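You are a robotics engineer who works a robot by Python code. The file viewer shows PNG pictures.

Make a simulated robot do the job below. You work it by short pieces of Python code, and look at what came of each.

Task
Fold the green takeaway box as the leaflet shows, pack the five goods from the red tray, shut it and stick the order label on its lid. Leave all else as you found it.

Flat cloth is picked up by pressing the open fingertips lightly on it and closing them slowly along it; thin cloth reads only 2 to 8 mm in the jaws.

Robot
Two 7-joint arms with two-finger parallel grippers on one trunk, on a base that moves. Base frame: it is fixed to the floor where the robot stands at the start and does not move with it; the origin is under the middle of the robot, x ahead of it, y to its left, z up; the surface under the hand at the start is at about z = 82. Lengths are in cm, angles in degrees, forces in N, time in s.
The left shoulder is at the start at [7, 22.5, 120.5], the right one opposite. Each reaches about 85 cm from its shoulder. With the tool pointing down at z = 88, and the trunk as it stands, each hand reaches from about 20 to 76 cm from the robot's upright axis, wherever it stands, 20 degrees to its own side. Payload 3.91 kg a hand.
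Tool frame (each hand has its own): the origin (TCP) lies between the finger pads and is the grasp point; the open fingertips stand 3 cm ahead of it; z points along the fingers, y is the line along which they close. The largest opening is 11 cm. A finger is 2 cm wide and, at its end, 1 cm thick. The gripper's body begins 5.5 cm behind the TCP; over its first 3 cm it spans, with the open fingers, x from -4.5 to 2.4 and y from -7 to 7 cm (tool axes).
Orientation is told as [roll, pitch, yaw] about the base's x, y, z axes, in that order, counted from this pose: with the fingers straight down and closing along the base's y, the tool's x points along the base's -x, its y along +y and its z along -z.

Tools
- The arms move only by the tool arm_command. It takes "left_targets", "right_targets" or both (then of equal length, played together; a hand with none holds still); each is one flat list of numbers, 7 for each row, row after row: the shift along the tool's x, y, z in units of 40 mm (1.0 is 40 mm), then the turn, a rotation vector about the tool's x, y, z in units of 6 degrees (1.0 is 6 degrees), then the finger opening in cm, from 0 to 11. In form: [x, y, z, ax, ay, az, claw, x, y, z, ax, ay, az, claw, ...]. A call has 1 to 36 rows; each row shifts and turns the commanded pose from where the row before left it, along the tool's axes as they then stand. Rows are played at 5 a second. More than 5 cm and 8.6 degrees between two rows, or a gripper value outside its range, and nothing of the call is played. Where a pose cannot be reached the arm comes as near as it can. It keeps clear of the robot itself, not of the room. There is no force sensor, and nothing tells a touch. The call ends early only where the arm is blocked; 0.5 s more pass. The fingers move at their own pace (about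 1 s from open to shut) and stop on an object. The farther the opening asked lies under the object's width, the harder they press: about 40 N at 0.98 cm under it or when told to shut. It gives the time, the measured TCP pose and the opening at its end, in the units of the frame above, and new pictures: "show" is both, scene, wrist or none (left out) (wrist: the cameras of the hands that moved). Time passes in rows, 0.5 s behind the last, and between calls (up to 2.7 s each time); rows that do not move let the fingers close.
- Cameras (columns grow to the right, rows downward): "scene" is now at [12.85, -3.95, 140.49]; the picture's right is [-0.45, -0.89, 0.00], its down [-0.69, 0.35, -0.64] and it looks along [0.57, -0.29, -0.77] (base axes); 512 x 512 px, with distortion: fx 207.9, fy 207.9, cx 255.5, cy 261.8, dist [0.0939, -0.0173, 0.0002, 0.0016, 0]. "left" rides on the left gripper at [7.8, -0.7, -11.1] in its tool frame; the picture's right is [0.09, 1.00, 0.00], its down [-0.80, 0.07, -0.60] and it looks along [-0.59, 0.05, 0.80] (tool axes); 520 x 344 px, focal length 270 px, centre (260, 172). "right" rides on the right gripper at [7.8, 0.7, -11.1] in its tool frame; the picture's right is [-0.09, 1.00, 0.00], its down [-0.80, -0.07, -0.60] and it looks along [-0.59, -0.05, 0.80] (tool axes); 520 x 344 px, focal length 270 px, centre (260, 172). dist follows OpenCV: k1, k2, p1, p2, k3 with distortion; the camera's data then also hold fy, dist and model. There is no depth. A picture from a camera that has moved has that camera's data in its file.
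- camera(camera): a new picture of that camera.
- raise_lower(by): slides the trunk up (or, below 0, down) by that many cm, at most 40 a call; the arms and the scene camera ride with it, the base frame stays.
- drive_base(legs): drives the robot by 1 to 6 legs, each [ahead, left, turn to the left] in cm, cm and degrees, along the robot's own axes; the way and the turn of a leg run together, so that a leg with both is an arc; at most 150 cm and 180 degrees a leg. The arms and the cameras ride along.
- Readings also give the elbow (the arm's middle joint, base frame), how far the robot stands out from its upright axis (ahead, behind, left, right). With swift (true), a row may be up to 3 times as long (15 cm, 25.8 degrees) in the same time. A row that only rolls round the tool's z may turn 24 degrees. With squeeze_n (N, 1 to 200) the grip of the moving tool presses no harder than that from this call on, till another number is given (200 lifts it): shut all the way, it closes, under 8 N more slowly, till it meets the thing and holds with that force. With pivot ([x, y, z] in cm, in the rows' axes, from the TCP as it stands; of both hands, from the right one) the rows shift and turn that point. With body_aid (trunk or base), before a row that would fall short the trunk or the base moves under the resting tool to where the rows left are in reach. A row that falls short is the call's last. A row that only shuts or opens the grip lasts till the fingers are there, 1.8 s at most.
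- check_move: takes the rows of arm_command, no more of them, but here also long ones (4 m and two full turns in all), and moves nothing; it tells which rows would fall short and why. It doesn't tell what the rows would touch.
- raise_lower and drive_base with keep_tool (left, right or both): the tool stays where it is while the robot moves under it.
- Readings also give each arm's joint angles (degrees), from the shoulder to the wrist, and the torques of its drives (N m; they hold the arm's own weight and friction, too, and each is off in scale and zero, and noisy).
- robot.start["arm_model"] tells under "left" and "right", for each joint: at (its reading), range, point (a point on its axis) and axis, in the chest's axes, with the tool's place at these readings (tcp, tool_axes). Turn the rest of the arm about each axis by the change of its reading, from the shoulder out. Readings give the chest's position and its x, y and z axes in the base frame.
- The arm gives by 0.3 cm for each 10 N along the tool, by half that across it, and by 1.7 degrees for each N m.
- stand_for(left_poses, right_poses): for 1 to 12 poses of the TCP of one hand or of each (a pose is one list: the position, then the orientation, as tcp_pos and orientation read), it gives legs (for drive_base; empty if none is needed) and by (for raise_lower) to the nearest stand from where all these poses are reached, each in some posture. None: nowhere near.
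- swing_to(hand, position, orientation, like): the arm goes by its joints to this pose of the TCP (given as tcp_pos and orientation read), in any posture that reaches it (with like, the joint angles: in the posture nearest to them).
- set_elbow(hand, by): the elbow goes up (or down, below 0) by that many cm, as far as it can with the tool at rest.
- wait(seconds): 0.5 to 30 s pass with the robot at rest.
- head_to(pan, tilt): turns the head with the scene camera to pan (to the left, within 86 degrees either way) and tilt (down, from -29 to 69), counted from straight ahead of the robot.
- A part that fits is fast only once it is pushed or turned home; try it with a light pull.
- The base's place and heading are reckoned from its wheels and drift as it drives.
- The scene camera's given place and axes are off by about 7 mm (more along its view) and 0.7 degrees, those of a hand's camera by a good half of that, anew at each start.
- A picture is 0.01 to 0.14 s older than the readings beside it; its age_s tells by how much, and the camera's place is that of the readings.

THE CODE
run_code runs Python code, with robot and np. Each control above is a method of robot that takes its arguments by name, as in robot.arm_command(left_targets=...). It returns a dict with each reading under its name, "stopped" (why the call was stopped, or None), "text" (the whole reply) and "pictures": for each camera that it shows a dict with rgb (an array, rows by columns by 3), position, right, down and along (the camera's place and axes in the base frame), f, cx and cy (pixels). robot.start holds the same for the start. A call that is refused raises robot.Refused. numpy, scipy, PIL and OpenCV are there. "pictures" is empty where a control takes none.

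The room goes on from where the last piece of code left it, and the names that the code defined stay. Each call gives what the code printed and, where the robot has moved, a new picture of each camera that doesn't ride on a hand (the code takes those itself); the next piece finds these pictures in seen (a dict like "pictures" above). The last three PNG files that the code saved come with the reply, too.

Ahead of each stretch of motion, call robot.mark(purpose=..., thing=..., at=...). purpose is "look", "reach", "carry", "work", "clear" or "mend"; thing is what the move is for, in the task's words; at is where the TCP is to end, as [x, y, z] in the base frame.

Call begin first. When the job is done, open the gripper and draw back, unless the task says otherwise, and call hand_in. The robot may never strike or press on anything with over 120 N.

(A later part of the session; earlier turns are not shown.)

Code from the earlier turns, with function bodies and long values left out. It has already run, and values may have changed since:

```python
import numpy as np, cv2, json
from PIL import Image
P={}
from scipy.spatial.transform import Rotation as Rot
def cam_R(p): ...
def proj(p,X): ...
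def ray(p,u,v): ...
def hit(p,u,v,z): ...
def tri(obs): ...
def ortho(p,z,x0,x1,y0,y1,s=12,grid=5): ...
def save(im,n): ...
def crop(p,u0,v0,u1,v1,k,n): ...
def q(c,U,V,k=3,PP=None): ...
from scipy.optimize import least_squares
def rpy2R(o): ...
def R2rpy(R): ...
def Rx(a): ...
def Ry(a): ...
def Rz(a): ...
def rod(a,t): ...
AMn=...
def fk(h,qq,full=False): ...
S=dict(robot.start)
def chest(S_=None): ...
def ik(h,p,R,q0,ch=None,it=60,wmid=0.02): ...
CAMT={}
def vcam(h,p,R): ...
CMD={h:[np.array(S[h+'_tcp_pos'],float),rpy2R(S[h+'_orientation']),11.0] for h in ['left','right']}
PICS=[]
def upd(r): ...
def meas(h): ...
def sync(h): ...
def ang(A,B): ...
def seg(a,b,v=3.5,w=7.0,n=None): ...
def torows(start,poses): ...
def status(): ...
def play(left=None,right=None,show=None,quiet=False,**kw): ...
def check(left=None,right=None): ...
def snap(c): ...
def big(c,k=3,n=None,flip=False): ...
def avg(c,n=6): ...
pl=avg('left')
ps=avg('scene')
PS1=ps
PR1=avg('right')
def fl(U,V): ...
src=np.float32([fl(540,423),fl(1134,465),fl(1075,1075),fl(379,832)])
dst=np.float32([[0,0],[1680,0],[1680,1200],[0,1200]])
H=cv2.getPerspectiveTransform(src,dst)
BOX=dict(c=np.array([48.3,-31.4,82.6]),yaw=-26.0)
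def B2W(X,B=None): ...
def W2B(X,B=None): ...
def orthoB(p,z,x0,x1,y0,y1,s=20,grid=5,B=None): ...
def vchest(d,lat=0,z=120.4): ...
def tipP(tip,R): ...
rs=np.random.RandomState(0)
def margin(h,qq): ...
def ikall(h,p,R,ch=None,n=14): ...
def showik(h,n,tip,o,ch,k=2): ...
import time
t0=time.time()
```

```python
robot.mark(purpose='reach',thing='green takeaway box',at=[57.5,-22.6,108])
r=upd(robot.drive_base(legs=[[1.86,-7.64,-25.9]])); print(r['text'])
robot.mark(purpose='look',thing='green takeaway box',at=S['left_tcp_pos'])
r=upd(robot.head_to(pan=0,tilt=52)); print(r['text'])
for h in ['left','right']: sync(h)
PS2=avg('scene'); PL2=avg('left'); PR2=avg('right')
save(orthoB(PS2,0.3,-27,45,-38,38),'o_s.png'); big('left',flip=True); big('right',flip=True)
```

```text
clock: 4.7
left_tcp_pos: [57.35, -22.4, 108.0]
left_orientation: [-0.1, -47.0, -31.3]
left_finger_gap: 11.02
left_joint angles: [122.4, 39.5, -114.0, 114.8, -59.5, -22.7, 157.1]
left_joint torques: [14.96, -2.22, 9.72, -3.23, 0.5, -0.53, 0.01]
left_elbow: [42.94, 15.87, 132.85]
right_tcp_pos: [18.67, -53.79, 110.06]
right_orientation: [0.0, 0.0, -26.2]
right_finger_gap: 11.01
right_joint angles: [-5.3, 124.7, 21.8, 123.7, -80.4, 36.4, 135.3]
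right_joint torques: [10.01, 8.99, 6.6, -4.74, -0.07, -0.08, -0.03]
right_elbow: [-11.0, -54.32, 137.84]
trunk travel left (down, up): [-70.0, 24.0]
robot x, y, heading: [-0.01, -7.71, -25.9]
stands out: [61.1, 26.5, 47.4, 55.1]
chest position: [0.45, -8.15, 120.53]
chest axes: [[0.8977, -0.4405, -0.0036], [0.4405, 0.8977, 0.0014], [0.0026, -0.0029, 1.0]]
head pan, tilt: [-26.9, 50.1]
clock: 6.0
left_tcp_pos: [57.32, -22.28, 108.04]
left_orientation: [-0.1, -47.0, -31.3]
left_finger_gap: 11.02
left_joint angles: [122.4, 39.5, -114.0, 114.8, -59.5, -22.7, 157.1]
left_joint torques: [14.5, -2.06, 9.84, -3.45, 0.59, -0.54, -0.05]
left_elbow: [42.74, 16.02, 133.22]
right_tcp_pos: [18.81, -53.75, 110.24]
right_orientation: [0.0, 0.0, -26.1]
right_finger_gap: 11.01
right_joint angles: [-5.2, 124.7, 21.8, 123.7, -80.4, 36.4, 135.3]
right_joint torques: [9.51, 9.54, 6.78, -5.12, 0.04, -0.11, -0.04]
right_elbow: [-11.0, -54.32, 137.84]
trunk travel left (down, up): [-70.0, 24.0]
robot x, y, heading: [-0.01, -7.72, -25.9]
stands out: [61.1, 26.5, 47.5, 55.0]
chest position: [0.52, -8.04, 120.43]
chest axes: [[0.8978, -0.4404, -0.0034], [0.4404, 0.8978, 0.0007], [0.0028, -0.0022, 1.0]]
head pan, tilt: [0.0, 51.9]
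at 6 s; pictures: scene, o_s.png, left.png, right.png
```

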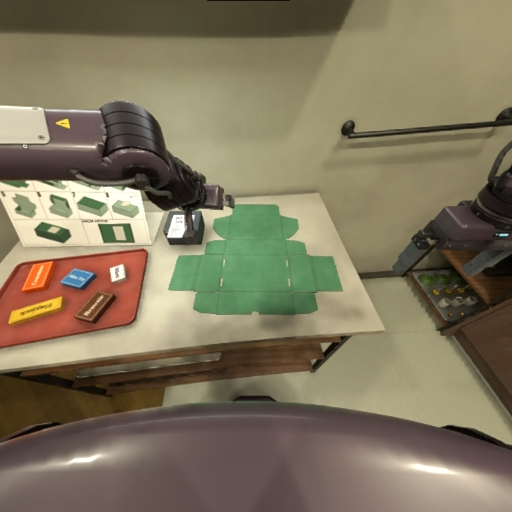

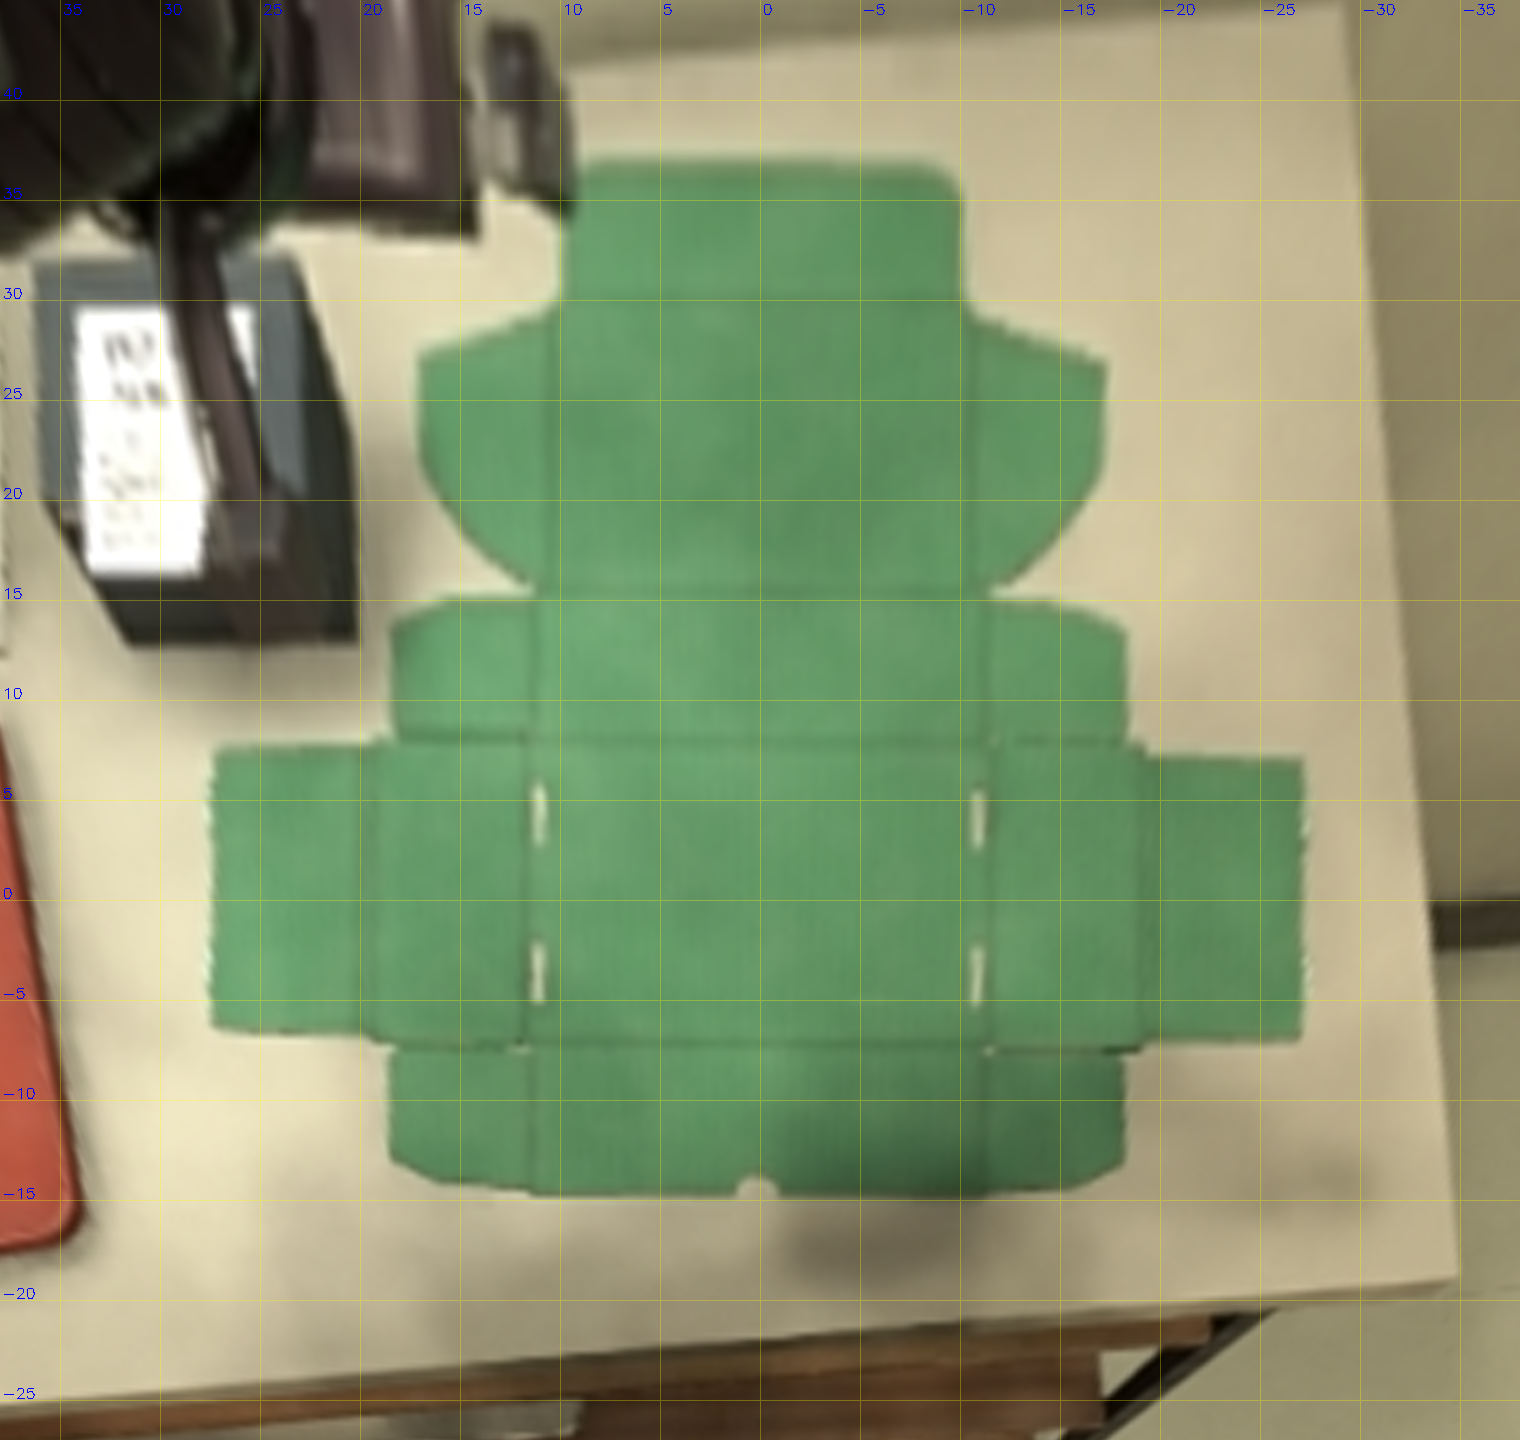

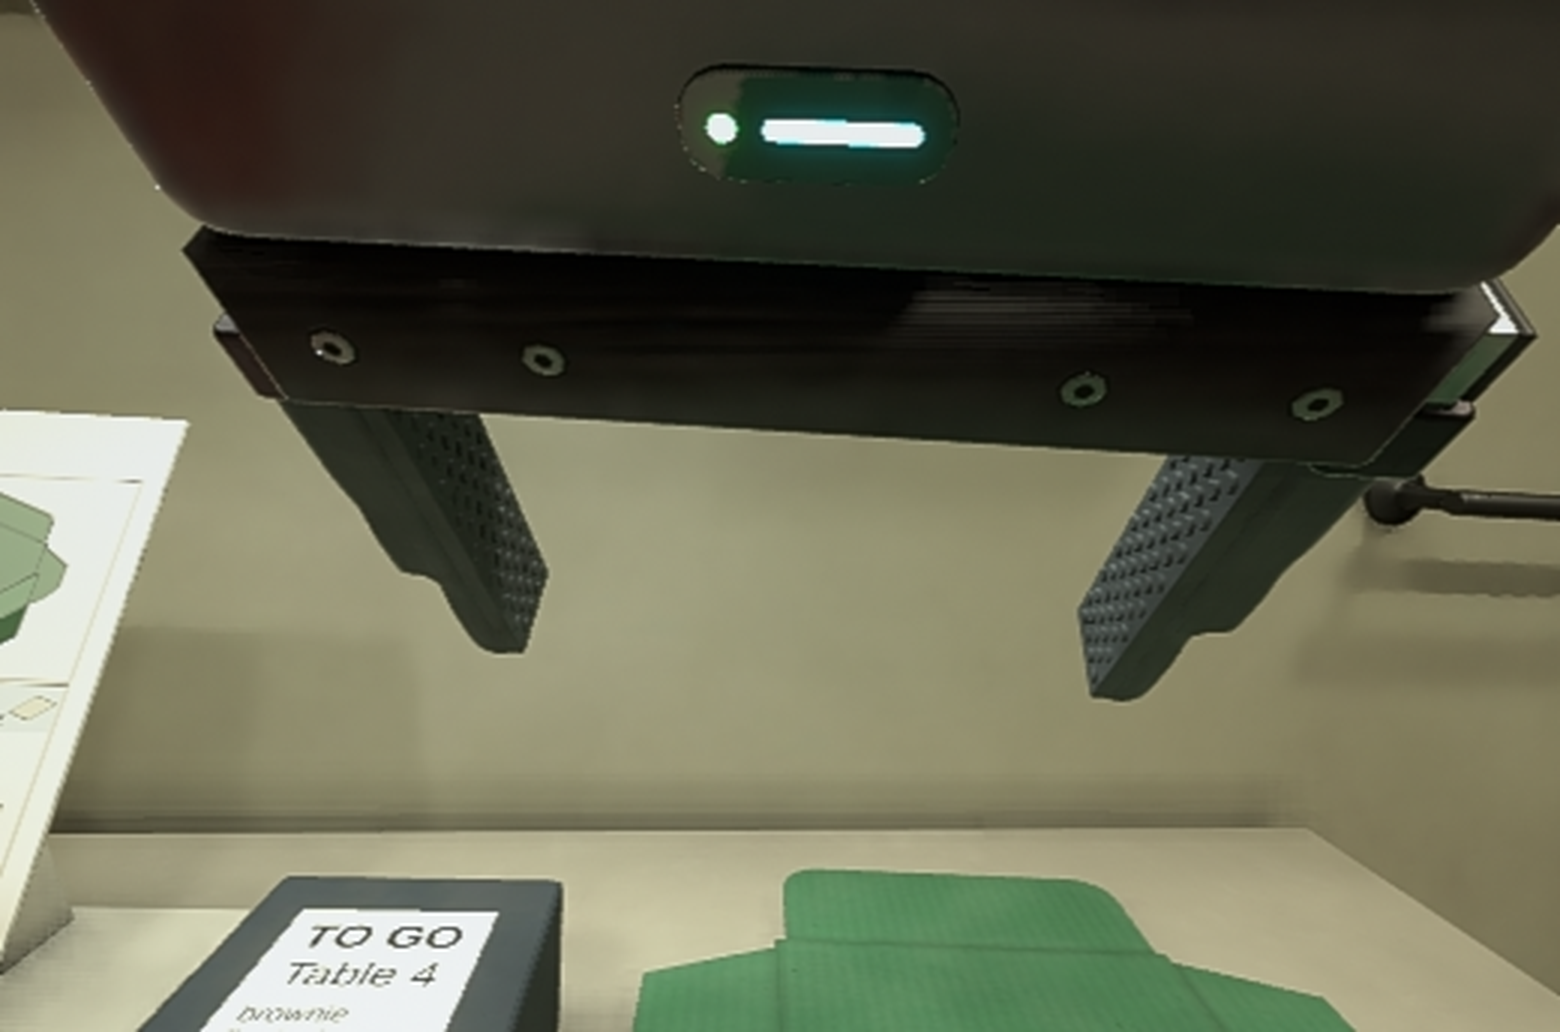

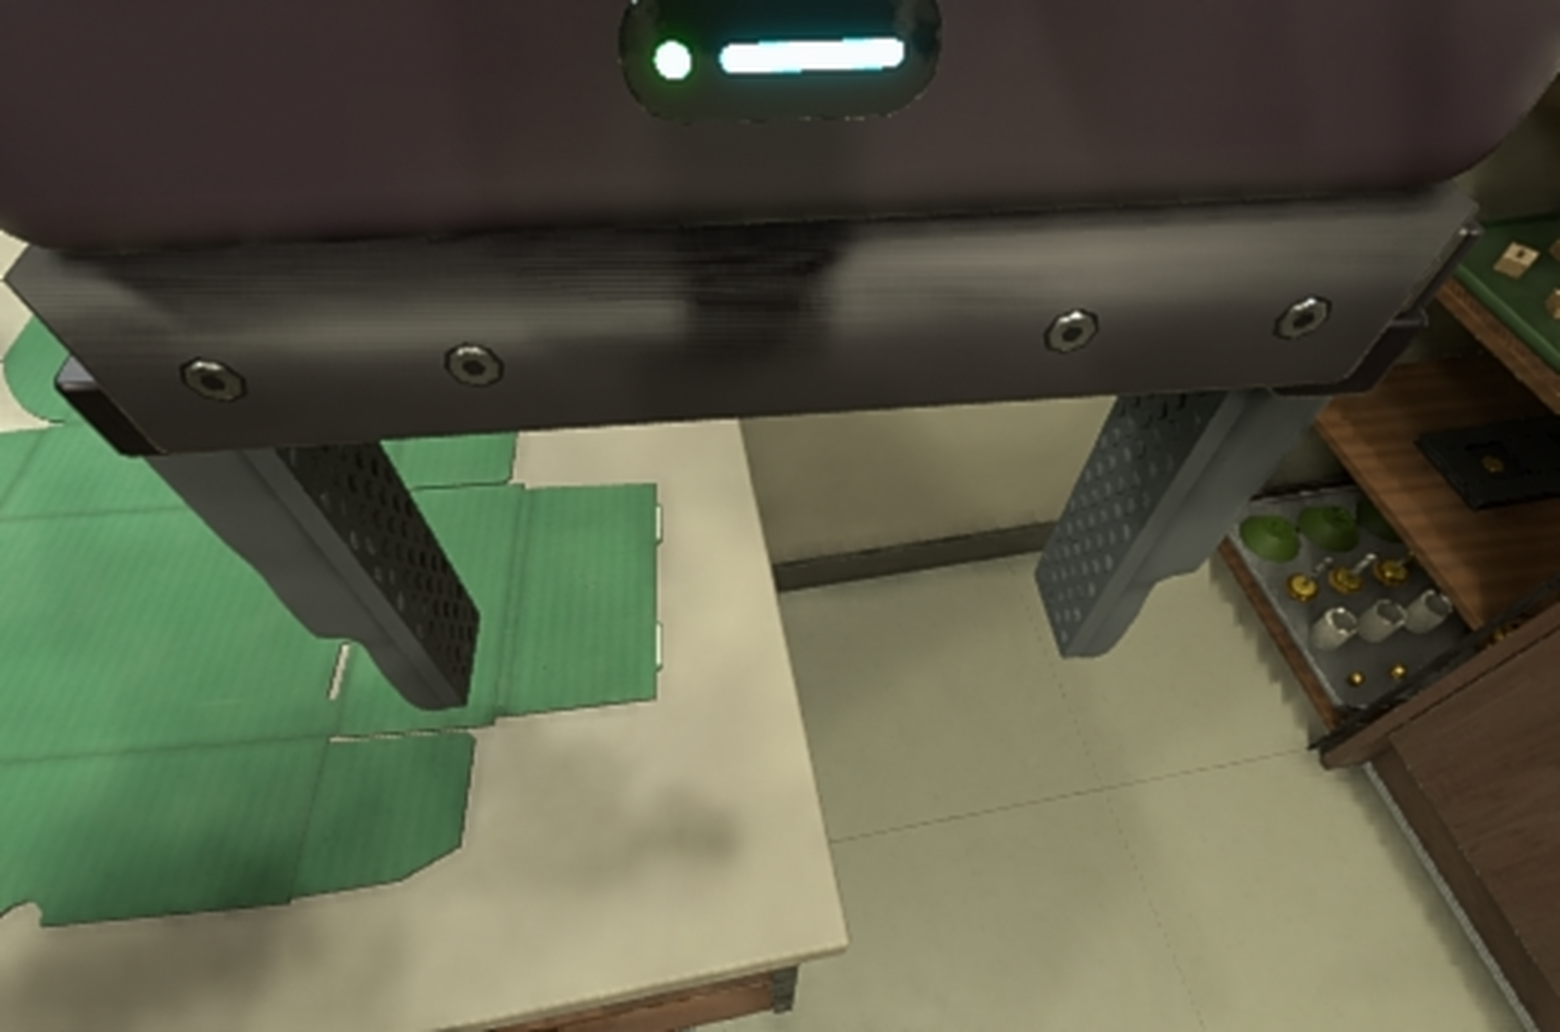

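```python
def tcam(h,T=None):
    T=T or CAMT[h]; return dict(position=T[0],right=T[1][0],down=T[1][1],along=T[1][2],f=270.1,cx=260.,cy=172.)
obsF={'left':[((1,5.5,3),fl(523,652)),((-1,5.5,3),fl(548,572)),((1,-5.5,3),fl(1091,694)),((-1,-5.5,3),fl(1078,608))],
'right':[((1,5.5,3),fl(467,706)),((-1,5.5,3),fl(480,619)),((1,-5.5,3),fl(1063,656)),((-1,-5.5,3),fl(1035,573))]}
for h in obsF:
    for X,uv in obsF[h]:
        c=tcam(h); d=ray(c,*uv); Y=c['position']+d*(X[1]-c['position'][1])/d[1]
        print(h,X,np.round(proj(c,X),1),np.round(uv,1),np.round(Y,2))
def TP(pt,o,g,tp=(0,0,3),B=None):
    B=B or BOX; R=Rz(B['yaw'])@(rpy2R(o) if np.ndim(o)==1 else o)
    return [B2W(pt,B)-R@np.array(tp,float),R,float(g)]
for yaw in [0,-15,-30]:
    o=[0,-38,yaw]
    seq=[TP([-3.7,2,4],o,9,(1,0,3)),TP([-3.7,2,0],o,9,(1,0,3)),TP([-13.7,2,0],o,9,(1,0,3)),TP([-13.7,2,3],o,9,(1,0,3)),TP([-29,2,1],[0,-30,yaw],9,(1,0,3)),TP([-25,2,-3],[0,-30,yaw],9,(1,0,3)),TP([-14,2,5],[0,-30,yaw],9,(1,0,3))]
    print(yaw); check(left=seq)
```

```text
left (1, 5.5, 3) [355.3 129.2] [345.2 126.2] [0.36 5.5  4.65]
left (-1, 5.5, 3) [345.8 157.6] [336.8 152.8] [-1.72  5.5   4.68]
left (1, -5.5, 3) [164.8 113.5] [155.8 112.2] [ 1.68 -5.5   1.67]
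left (-1, -5.5, 3) [168.8 144. ] [160.2 140.8] [-0.01 -5.5   1.68]
right (1, 5.5, 3) [353.8 114.9] [363.8 108.2] [2.   5.5  1.61]
right (-1, 5.5, 3) [349.9 145.2] [359.5 137.2] [0.34 5.5  1.61]
right (1, -5.5, 3) [164.1 130.2] [165.2 124.8] [ 1.15 -5.5   3.38]
right (-1, -5.5, 3) [173.5 158.4] [174.5 152.5] [-0.83 -5.5   3.42]
0
left hand would fall short: row 3, 4, 5, 6, 7 (row 3: joint 5, 7 at its end (1 is at the shoulder); short by 6.4 cm and 0.0 degrees; another posture of the arm reaches the last pose; with body_aid the robot looks for a place from which the rows are in reach)
-15
left hand would fall short: row 5, 6, 7 (row 5: joint 5, 7 at its end (1 is at the shoulder); short by 14.2 cm and 8.0 degrees; another posture of the arm reaches the last pose; with body_aid the robot looks for a place from which the rows are in reach)
-30
left hand would fall short: row 5, 6 (row 5: joint 5, 7 at its end (1 is at the shoulder); short by 3.9 cm and 2.0 degrees; another posture of the arm reaches the last pose; with body_aid the robot looks for a place from which the rows are in reach)
at 6 s; pictures: scene
```

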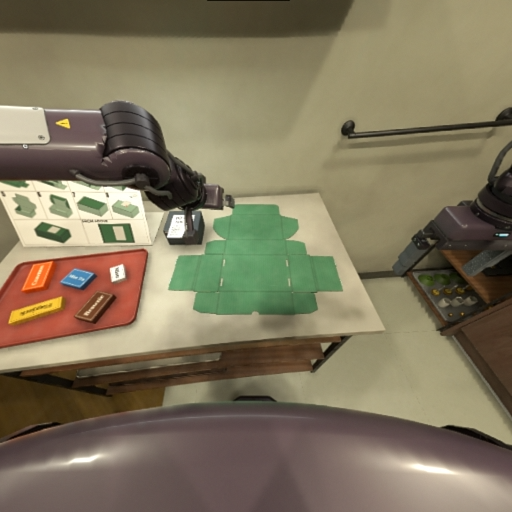

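```python
print([(i,p['cam'],p['S']['clock']) for i,p in enumerate(PICS)])
PS0,PL0,PR0=PICS[0],PICS[1],PICS[2]
def u3(U,V): return [(U+.5)/3-.5,(V+.5)/3-.5]
def cr(U,V,u0,v0,k): return [u0+(U+.5)/k-.5,v0+(V+.5)/k-.5]
crop(PR1,260,0,520,200,6,'c1.png')
im=Image.fromarray(PR2['rgb'][30:215,290:520]).resize((230*7,185*7),Image.LANCZOS); im.save('c2.png')
crop(PS2,160,195,350,325,8,'c3.png')
```

```text
[(0, 'scene', 0.0), (1, 'left', 0.0), (2, 'right', 0.0), (3, 'scene', 2.5), (4, 'left', 2.5), (5, 'left', 2.5), (6, 'scene', 2.5), (7, 'right', 2.5), (8, 'scene', 4.7), (9, 'scene', 6.0), (10, 'scene', 6.0), (11, 'left', 6.0), (12, 'right', 6.0)]
at 6 s; pictures: c1.png, c2.png, c3.png
```

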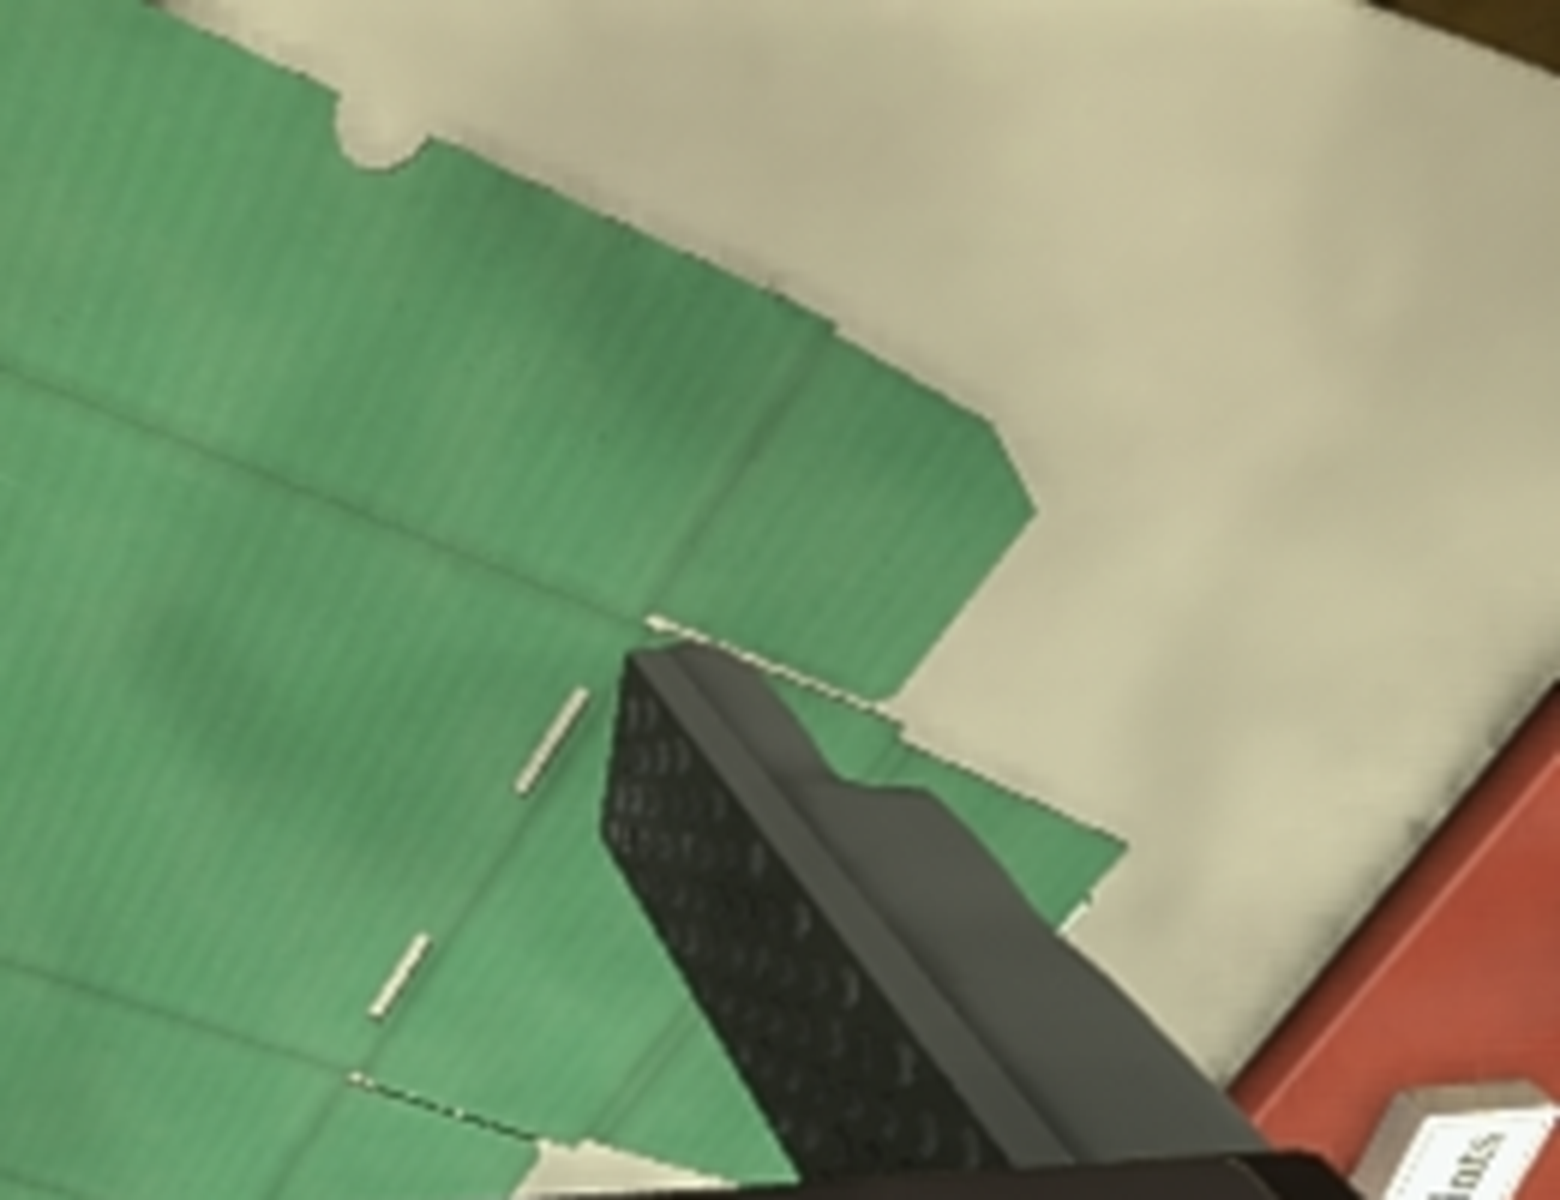

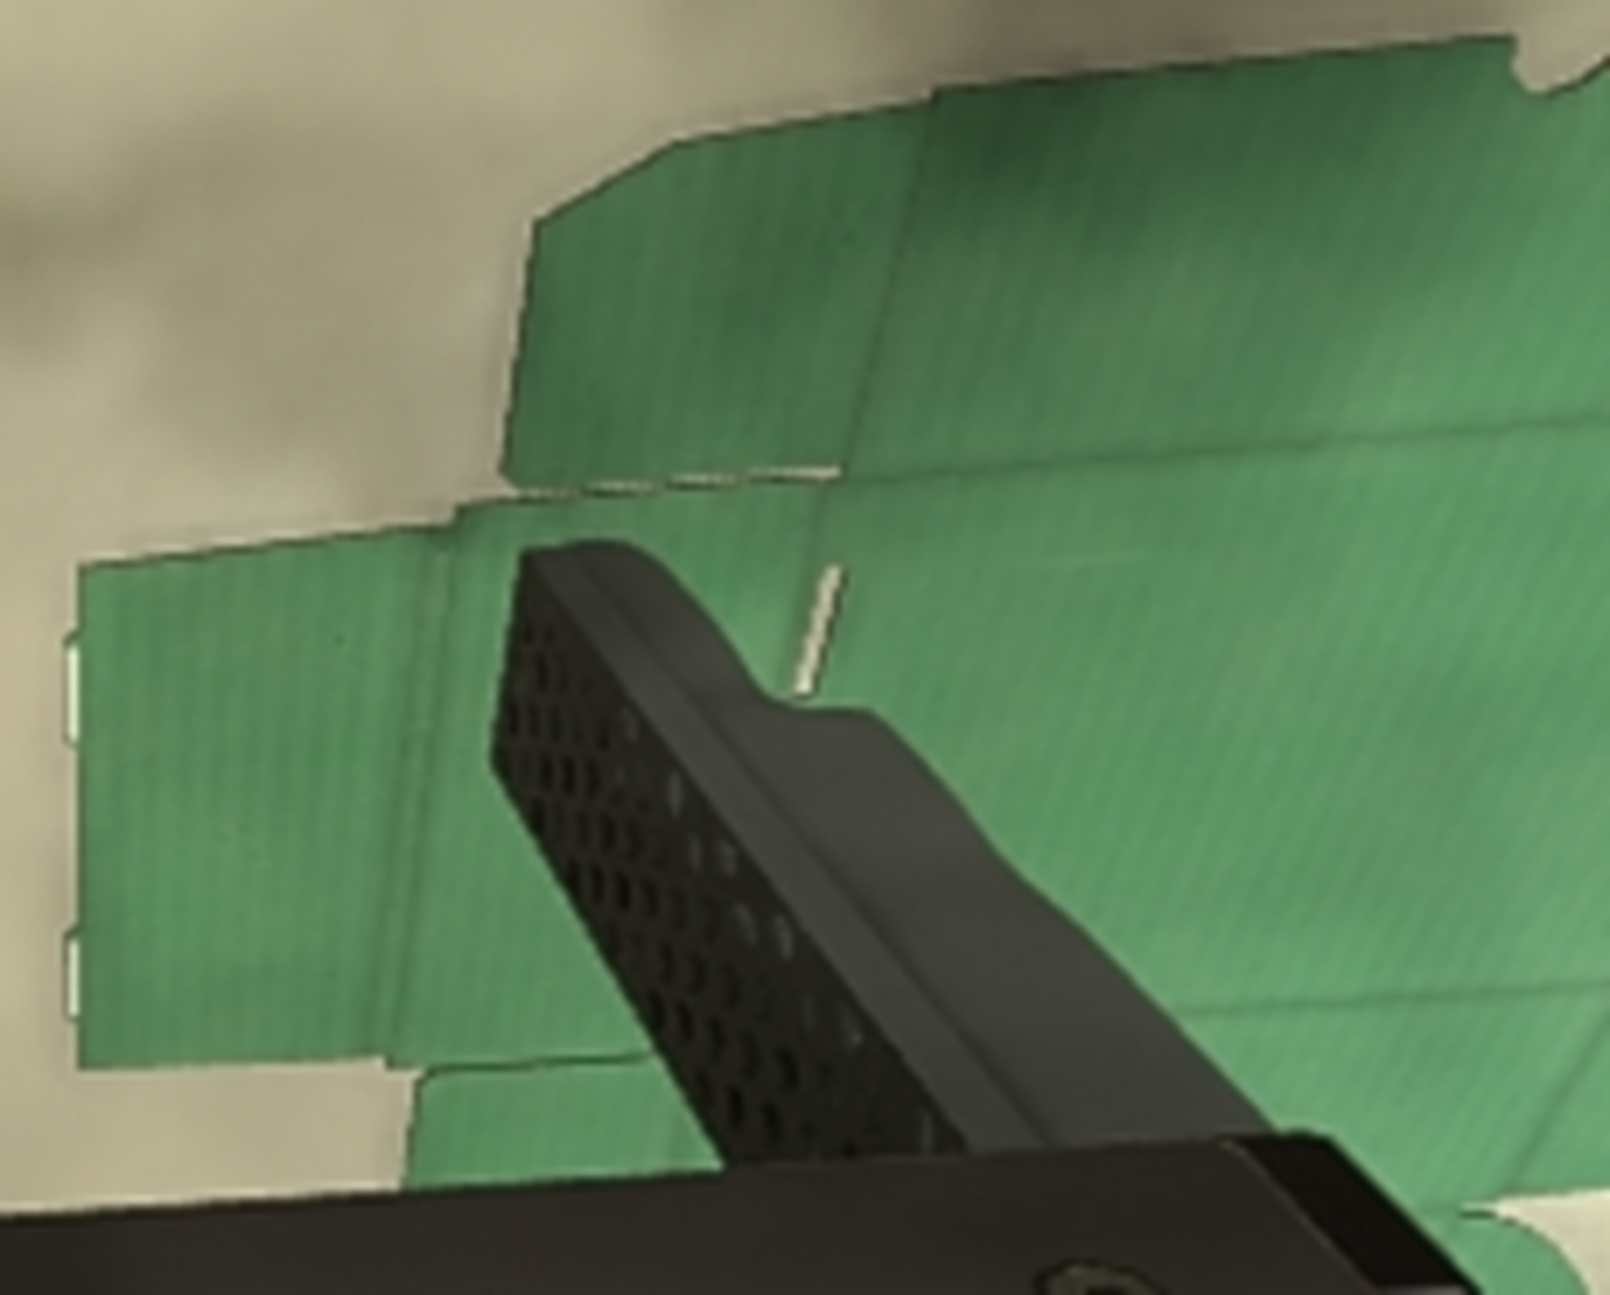

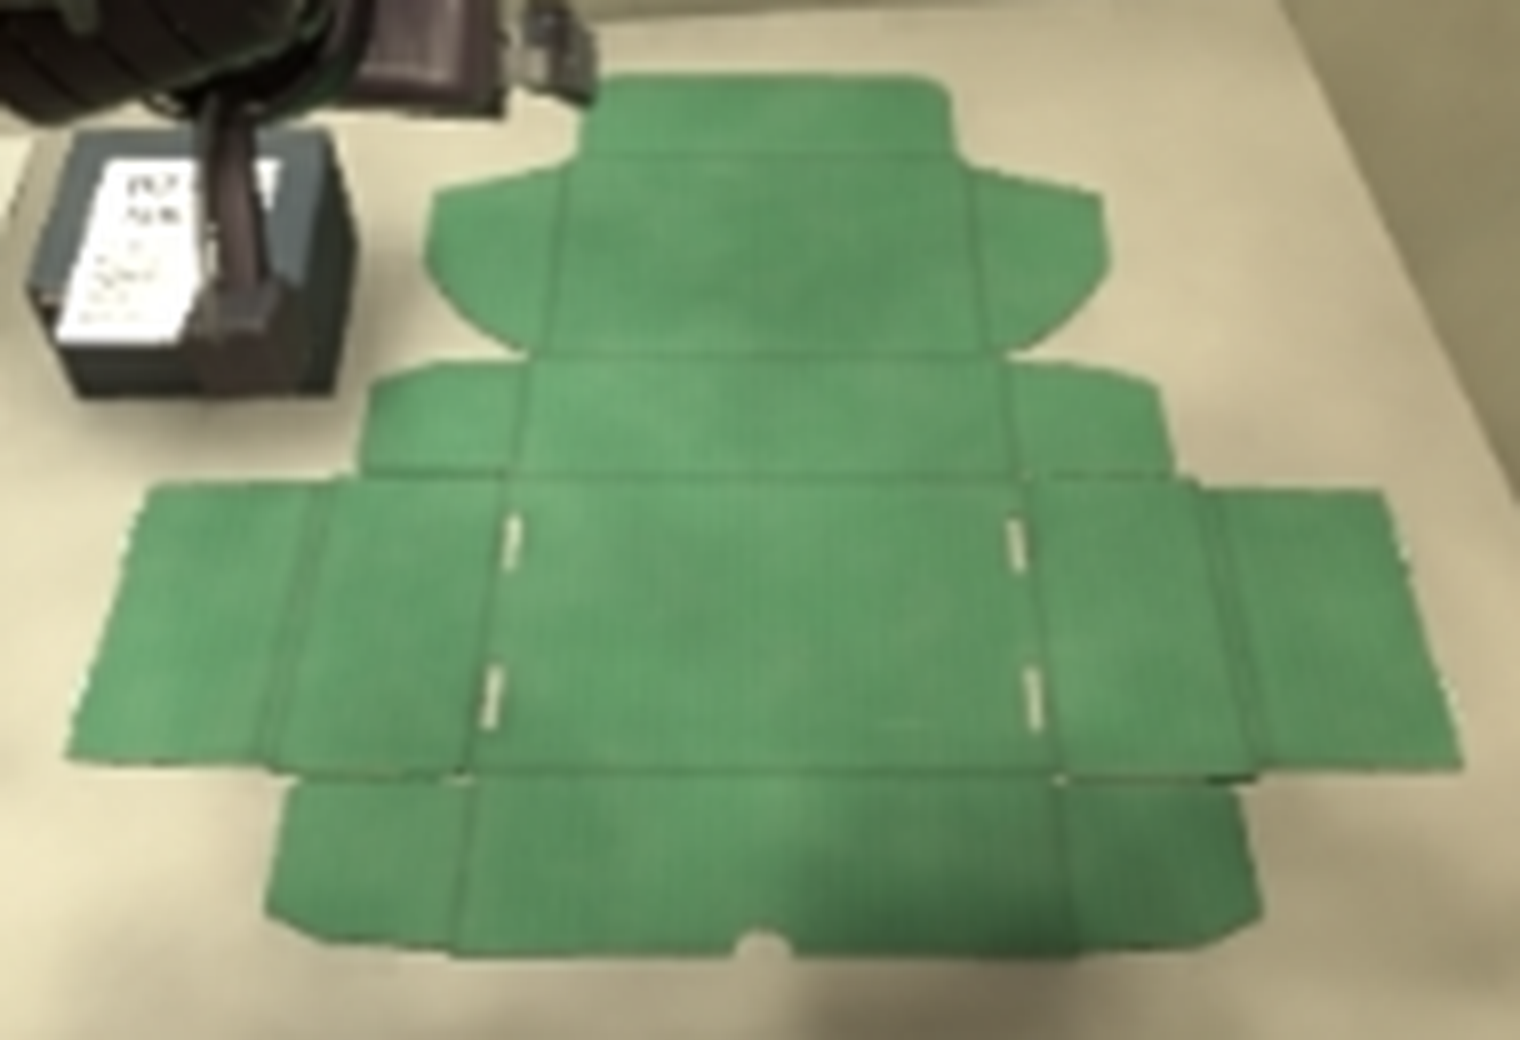

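```python
def C(u0,v0,k): return lambda U,V: cr(U,V,u0,v0,k)
OBS=[]  # (pic, epoch, name, uv)
def add(p,ep,f,d):
    for n,uv in d.items(): OBS.append((p,ep,n,f(*uv)))
add(PR0,0,C(60,0,6),{'so FR':(950,361),'si FR':(915,494),'si BR':(864,670),'so BR':(836,775),'slit FR':(960,256),'slit BR':(801,832),'step FR':(596,114),'step BR':(505,739),'wo BR':(182,609)})
add(PR0,0,u3,{'d2 BR':(566,524)})
add(PR1,0,C(260,0,6),{'notch FR':(338,95),'notch FL':(432,137),'fw FL':(836,327),'e2 FL':(993,423),'e1 FL':(1036,511),'slit FL':(647,619),'so FL':(582,690),'si FL':(519,793),'si BL':(424,935),'so BL':(374,1017),'slit BL':(349,1076),'step FL':(904,722),'wo FL':(1129,845)})
add(PL0,0,C(0,0,6),{'so FL':(533,86),'si FL':(503,246),'si BL':(457,463),'so BL':(433,589),'slit BL':(434,676),'step FL':(1005,236),'wo FL':(1355,477),'wo BL':(1109,951),'d2 BL':(348,906)})
add(PR2,1,C(290,30,7),{'notch FR':(1516,35),'fw FR':(935,92),'e2 FR':(675,144),'e1 FR':(535,222),'slit FR':(840,470),'so FR':(835,566),'si FR':(803,696),'step FR':(457,508),'wo FR':(80,568),'wo BR':(80,1066),'step BR':(386,1067),'d2 BR':(1460,1212)})
add(PL2,1,fl,{'d1 BL':(643,973),'d1 BR':(1324,997),'d0 BL':(776,952),'d0 BR':(1172,965)})
add(PS2,1,C(160,195,8),{'so BL':(515,514),'si BL':(509,571),'si FL':(495,666),'so FL':(488,729),'so BR':(1013,518),'si BR':(1020,573),'si FR':(1031,668),'so FR':(1037,731),'wo BL':(148,485),'wo FL':(66,758),'wo BR':(1381,490),'wo FR':(1464,769),'fw FL':(450,956),'fw FR':(1080,958),'notch FL':(735,957),'notch FR':(793,957),'e1 FL':(265,911),'e1 FR':(1263,913),'d1 BL':(435,192),'d1 BR':(1101,195),'d0 BL':(566,167),'d0 BR':(970,168)})
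add(PS0,0,C(185,195,8),{'so BL':(505,509),'si BL':(503,560),'si FL':(500,647),'so FL':(499,711),'so BR':(987,505),'si BR':(996,556),'si FR':(1020,646),'so FR':(1032,708),'wo BL':(150,483),'wo FL':(100,741),'wo BR':(1343,477),'wo FR':(1451,738),'d1 BL':(393,210),'notch FL':(758,917),'notch FR':(814,917),'e1 FL':(305,877),'e1 FR':(1271,877)})
DIM0={'so':(5.4,11),'si':(2.3,11),'slit':(7.68,11.35),'step':(7.55,19.3),'wo':(7,27.3),'fw':(15.3,11.35),'notch':(15.3,1.05),'e1':(13.5,18.4),'e2':(14.9,16),'d1':(26.8,17),'d0':(29.3,10.7),'d2':(15.1,10.9)}
def zkey(n):
    k,s=n.split()
    if k in('so','si','slit'): return None
    if k in('fw','notch'): return 'fw'
    if k in('d0','d2'): return k
    return k+s[1]
screw={'left':[fl(333,347),fl(544,359),fl(1084,389),fl(1317,404)],'right':[fl(213,380),fl(474,365),fl(1071,331),fl(1304,317)]}
def corr(p,c):
    R=cam_R(p); R2=Rot.from_rotvec(np.radians(c[3:6])).as_matrix()@R
    o=dict(p); o['position']=p['position']+R.T@c[:3]; o['right'],o['down'],o['along']=R2; return o
NOM={h:(np.array([7.8,-0.7 if h=='left' else 0.7,-11.1]),CAMT[h][1]) for h in CAMT}
# mean given mount from all pictures so far
for h in ['left','right']:
    L=[(rpy2R(p['S'][h+'_orientation']),p) for p in PICS if p['cam']==h]
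    print(h,[np.round(R.T@(p['position']-p['S'][h+'_tcp_pos']),2).tolist() for R,p in L])
class Par:
    def __init__(s): s.i={}; s.x=[]; s.sig=[]
    def add(s,n,v,sig):
        v=np.atleast_1d(np.array(v,float)); s.i[n]=slice(len(s.x),len(s.x)+len(v)); s.x+=list(v); s.sig+=list(np.broadcast_to(sig,v.shape))
def bundle(OBS,extra=None):
    pr=Par()
    pr.add('left',np.zeros(6),[.45]*3+[.45]*3); pr.add('right',np.zeros(6),[.45]*3+[.45]*3); pr.add('scene',np.zeros(6),[.7,.7,1.]+[.7]*3)
    pr.add('box0',[48.3,-31.4,-26],[3,3,3]); pr.add('odo',[0,0,0],[.4,.4,.4]); pr.add('z',82.8,2)
    for k,v in DIM0.items(): pr.add(k,v,1)
    for k in sorted({zkey(o[2]) for o in OBS}-{None}): pr.add('z'+k,0.3,1)
    pr.add('tip',[1,3],[.05,.1]); pr.add('scr',[2.4,3,6,-6.5],[.3,2,2,2])
    ids=sorted({id(o[0]) for o in OBS})
    for i in ids: pr.add(i,np.zeros(6),[.05]*3+[.08]*3)
    x0=np.array(pr.x); sg=np.array(pr.sig)
    def res(x,v=False):
        g=lambda n:x[pr.i[n]]; r=[]; cache={}
        for p,ep,n,uv in OBS:
            if id(p) not in cache: cache[id(p)]=corr(p,g(p['cam'])+g(id(p)))
            k,s=n.split(); d=g(k); zk=zkey(n)
            X=np.array([d[0]*(1 if s[0]=='B' else -1),d[1]*(1 if s[1]=='L' else -1),g('z'+zk)[0] if zk else 0])
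            b=g('box0')+(g('odo') if ep else 0)
            W=np.array([b[0],b[1],g('z')[0]])+rod([0,0,1],np.radians(b[2]))@X
            e=proj(cache[id(p)],W)-uv; r+=list(e/0.4)
            if v and np.abs(e).max()>0.8: print(p['cam'],ep,n,np.round(e,1))
        for h in ['left','right']:
            c=corr(tcam(h,NOM[h]),g(h))
            for X,uv in obsF[h]:
                e=proj(c,[X[0]*g('tip')[0],X[1],g('tip')[1]])-uv; r+=list(e/0.6)
                if v: print(h,X,np.round(e,1))
            sx,a,b,sz=g('scr')
            for y,uv in zip([b,a,-a,-b],screw[h]):
                e=proj(c,[sx,y,sz])-uv; r+=list(e/0.6)
                if v: print(h,'screw',np.round(e,1))
        return np.r_[r,(x-x0)/sg]
    so=least_squares(res,x0,loss='soft_l1',f_scale=2); res(so.x,True)
    cov=np.sqrt(np.diag(np.linalg.inv(so.jac.T@so.jac)))
    for n,s in pr.i.items():
        if isinstance(n,str): print(n,np.round(so.x[s],2),'+-',np.round(cov[s],2))
    return {n:so.x[s] for n,s in pr.i.items()}
FIT=bundle(OBS)
```

```text
left [[7.89, -0.7, -11.21], [7.66, -0.7, -11.25], [7.66, -0.7, -11.25], [7.89, -0.87, -11.19]]
right [[7.97, 0.76, -11.23], [7.95, 0.78, -11.23], [7.86, 0.78, -11.1]]
right 1 d2 BR [-110.5    5.9]
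left (1, 5.5, 3) [-0.2  0.3]
left (-1, 5.5, 3) [0.2 0.2]
left (1, -5.5, 3) [ 0.1 -0.2]
left (-1, -5.5, 3) [ 0.1 -0.3]
left screw [-0.  -0.1]
left screw [-0.  -0.1]
left screw [ 0.2 -0.2]
left screw [-0.2  0.4]
right (1, 5.5, 3) [ 0.1 -0. ]
right (-1, 5.5, 3) [-0.   0.9]
right (1, -5.5, 3) [ 0.1 -0.4]
right (-1, -5.5, 3) [-0.  -0.3]
right screw [-0.1 -0.3]
right screw [ 0.  -0.2]
right screw [-0.1  0.3]
right screw [0.1 0.2]
left [ 0.48  0.33 -0.27 -0.37 -0.18 -0.39] +- [0.02 0.08 0.08 0.24 0.11 0.09]
right [-0.2   0.15  0.48  0.31  0.21  0.  ] +- [0.03 0.08 0.08 0.2  0.11 0.09]
scene [ 0.39  0.17 -0.29 -0.07  0.11  0.3 ] +- [0.25 0.33 0.17 0.26 0.19 0.13]
box0 [ 48.78 -31.73 -26.08] +- [0.11 0.07 0.11]
odo [-0.04 -0.13  0.09] +- [0.1  0.09 0.12]
z [82.19] +- [0.17]
so [ 5.62 11.14] +- [0.03 0.04]
si [ 2.45 11.14] +- [0.02 0.04]
slit [ 7.81 11.55] +- [0.04 0.05]
step [ 7.73 19.54] +- [0.04 0.06]
wo [ 7.04 27.59] +- [0.04 0.08]
fw [15.21 11.53] +- [0.06 0.05]
notch [15.24  1.09] +- [0.06 0.03]
e1 [13.47 18.63] +- [0.06 0.07]
e2 [14.76 16.27] +- [0.07 0.12]
d1 [27.15 17.42] +- [0.3  0.12]
d0 [29.51 10.71] +- [0.32 0.09]
d2 [14.84 10.79] +- [0.22 0.08]
zd0 [-0.16] +- [0.27]
zd1L [0.09] +- [0.26]
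zd1R [0.03] +- [0.26]
zd2 [0.57] +- [0.22]
ze1L [0.14] +- [0.12]
ze1R [-0.06] +- [0.14]
ze2L [0.09] +- [0.21]
ze2R [0.14] +- [0.25]
zfw [0.07] +- [0.08]
zstepL [-0.07] +- [0.1]
zstepR [-0.02] +- [0.08]
zwoL [0.1] +- [0.08]
zwoR [-0.09] +- [0.08]
tip [0.93 2.96] +- [0.01 0.09]
scr [ 2.35  2.46  4.48 -6.31] +- [0.19 0.09 0.16 0.2 ]
at 6 s; pictures: none, as the robot has not moved
```

```python
OBS=[(p,ep,('d2 BL' if (p is PR2 and n=='d2 BR') else n),uv) for p,ep,n,uv in OBS]
import io,contextlib
with contextlib.redirect_stdout(io.StringIO()) as f: FIT=bundle(OBS)
print('\n'.join(l for l in f.getvalue().split('\n') if '+-' in l))
def cc(p): return corr(p,FIT[p['cam']])
b=FIT['box0']+FIT['odo']; BOX=dict(c=np.array([b[0],b[1],FIT['z'][0]]),yaw=b[2]); print(BOX)
def smooth(start,wps,v=3.5,w=7.0):
    out=[];a=start
    for b in wps: out+=seg(a,b,v,w); a=b
    return out
HO=[0,-38,-30]
tg=TP([-3.7,1.5,2.0],HO,9,(0.93,0,3))
path=smooth(CMD['left'],[tg],v=3.0)
check(left=path)
robot.mark(purpose='reach',thing='green takeaway box',at=tg[0].tolist())
r=play(left=path); PL3=avg('left',4); big('left',flip=True)
```

```text
left [ 0.47  0.32 -0.27 -0.33 -0.22 -0.37] +- [0.03 0.08 0.08 0.24 0.11 0.09]
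right [-0.18  0.15  0.48  0.31  0.27  0.03] +- [0.03 0.08 0.08 0.2  0.11 0.08]
scene [ 0.22  0.29 -0.35 -0.16 -0.02  0.24] +- [0.25 0.33 0.17 0.26 0.19 0.13]
box0 [ 48.84 -31.79 -26.17] +- [0.11 0.07 0.11]
odo [-0.03 -0.1  -0.  ] +- [0.1  0.09 0.12]
z [82.08] +- [0.16]
so [ 5.64 11.16] +- [0.03 0.04]
si [ 2.46 11.16] +- [0.02 0.04]
slit [ 7.84 11.57] +- [0.04 0.05]
step [ 7.75 19.57] +- [0.04 0.06]
wo [ 7.07 27.64] +- [0.04 0.08]
fw [15.26 11.56] +- [0.06 0.05]
notch [15.29  1.09] +- [0.06 0.03]
e1 [13.51 18.68] +- [0.06 0.07]
e2 [14.81 16.34] +- [0.07 0.12]
d1 [27.33 17.51] +- [0.3  0.12]
d0 [29.68 10.76] +- [0.32 0.09]
d2 [15.52 10.73] +- [0.11 0.06]
zd0 [-0.19] +- [0.27]
zd1L [0.01] +- [0.27]
zd1R [0.04] +- [0.26]
zd2 [0.04] +- [0.11]
ze1L [0.1] +- [0.12]
ze1R [-0.05] +- [0.14]
ze2L [0.01] +- [0.21]
ze2R [0.18] +- [0.26]
zfw [0.03] +- [0.08]
zstepL [-0.08] +- [0.1]
zstepR [0.01] +- [0.08]
zwoL [0.07] +- [0.08]
zwoR [-0.03] +- [0.08]
tip [0.93 2.96] +- [0.01 0.09]
scr [ 2.28  2.49  4.55 -6.24] +- [0.19 0.09 0.16 0.2 ]
{'c': array([ 48.80462885, -31.88312972,  82.07653872]), 'yaw': np.float64(-26.166946279230956)}
every row is in reach
left [ 45.61 -28.01  86.92] [  0.1 -38.2 -55.9] gap 9.01 err [ 0.09 -0.03 -0.09] 0.4 q [99.2, 27.7, -125.1, 112.2, -31.1, -32.2, 132.4]
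right [ 18.8  -53.78 110.23] [  0.    0.  -26.1] gap 11.01 err [-0.01 -0.03 -0.01] 0.0 q [-5.2, 124.7, 21.8, 123.7, -80.4, 36.4, 135.3]
at 9 s; pictures: scene, left.png
```

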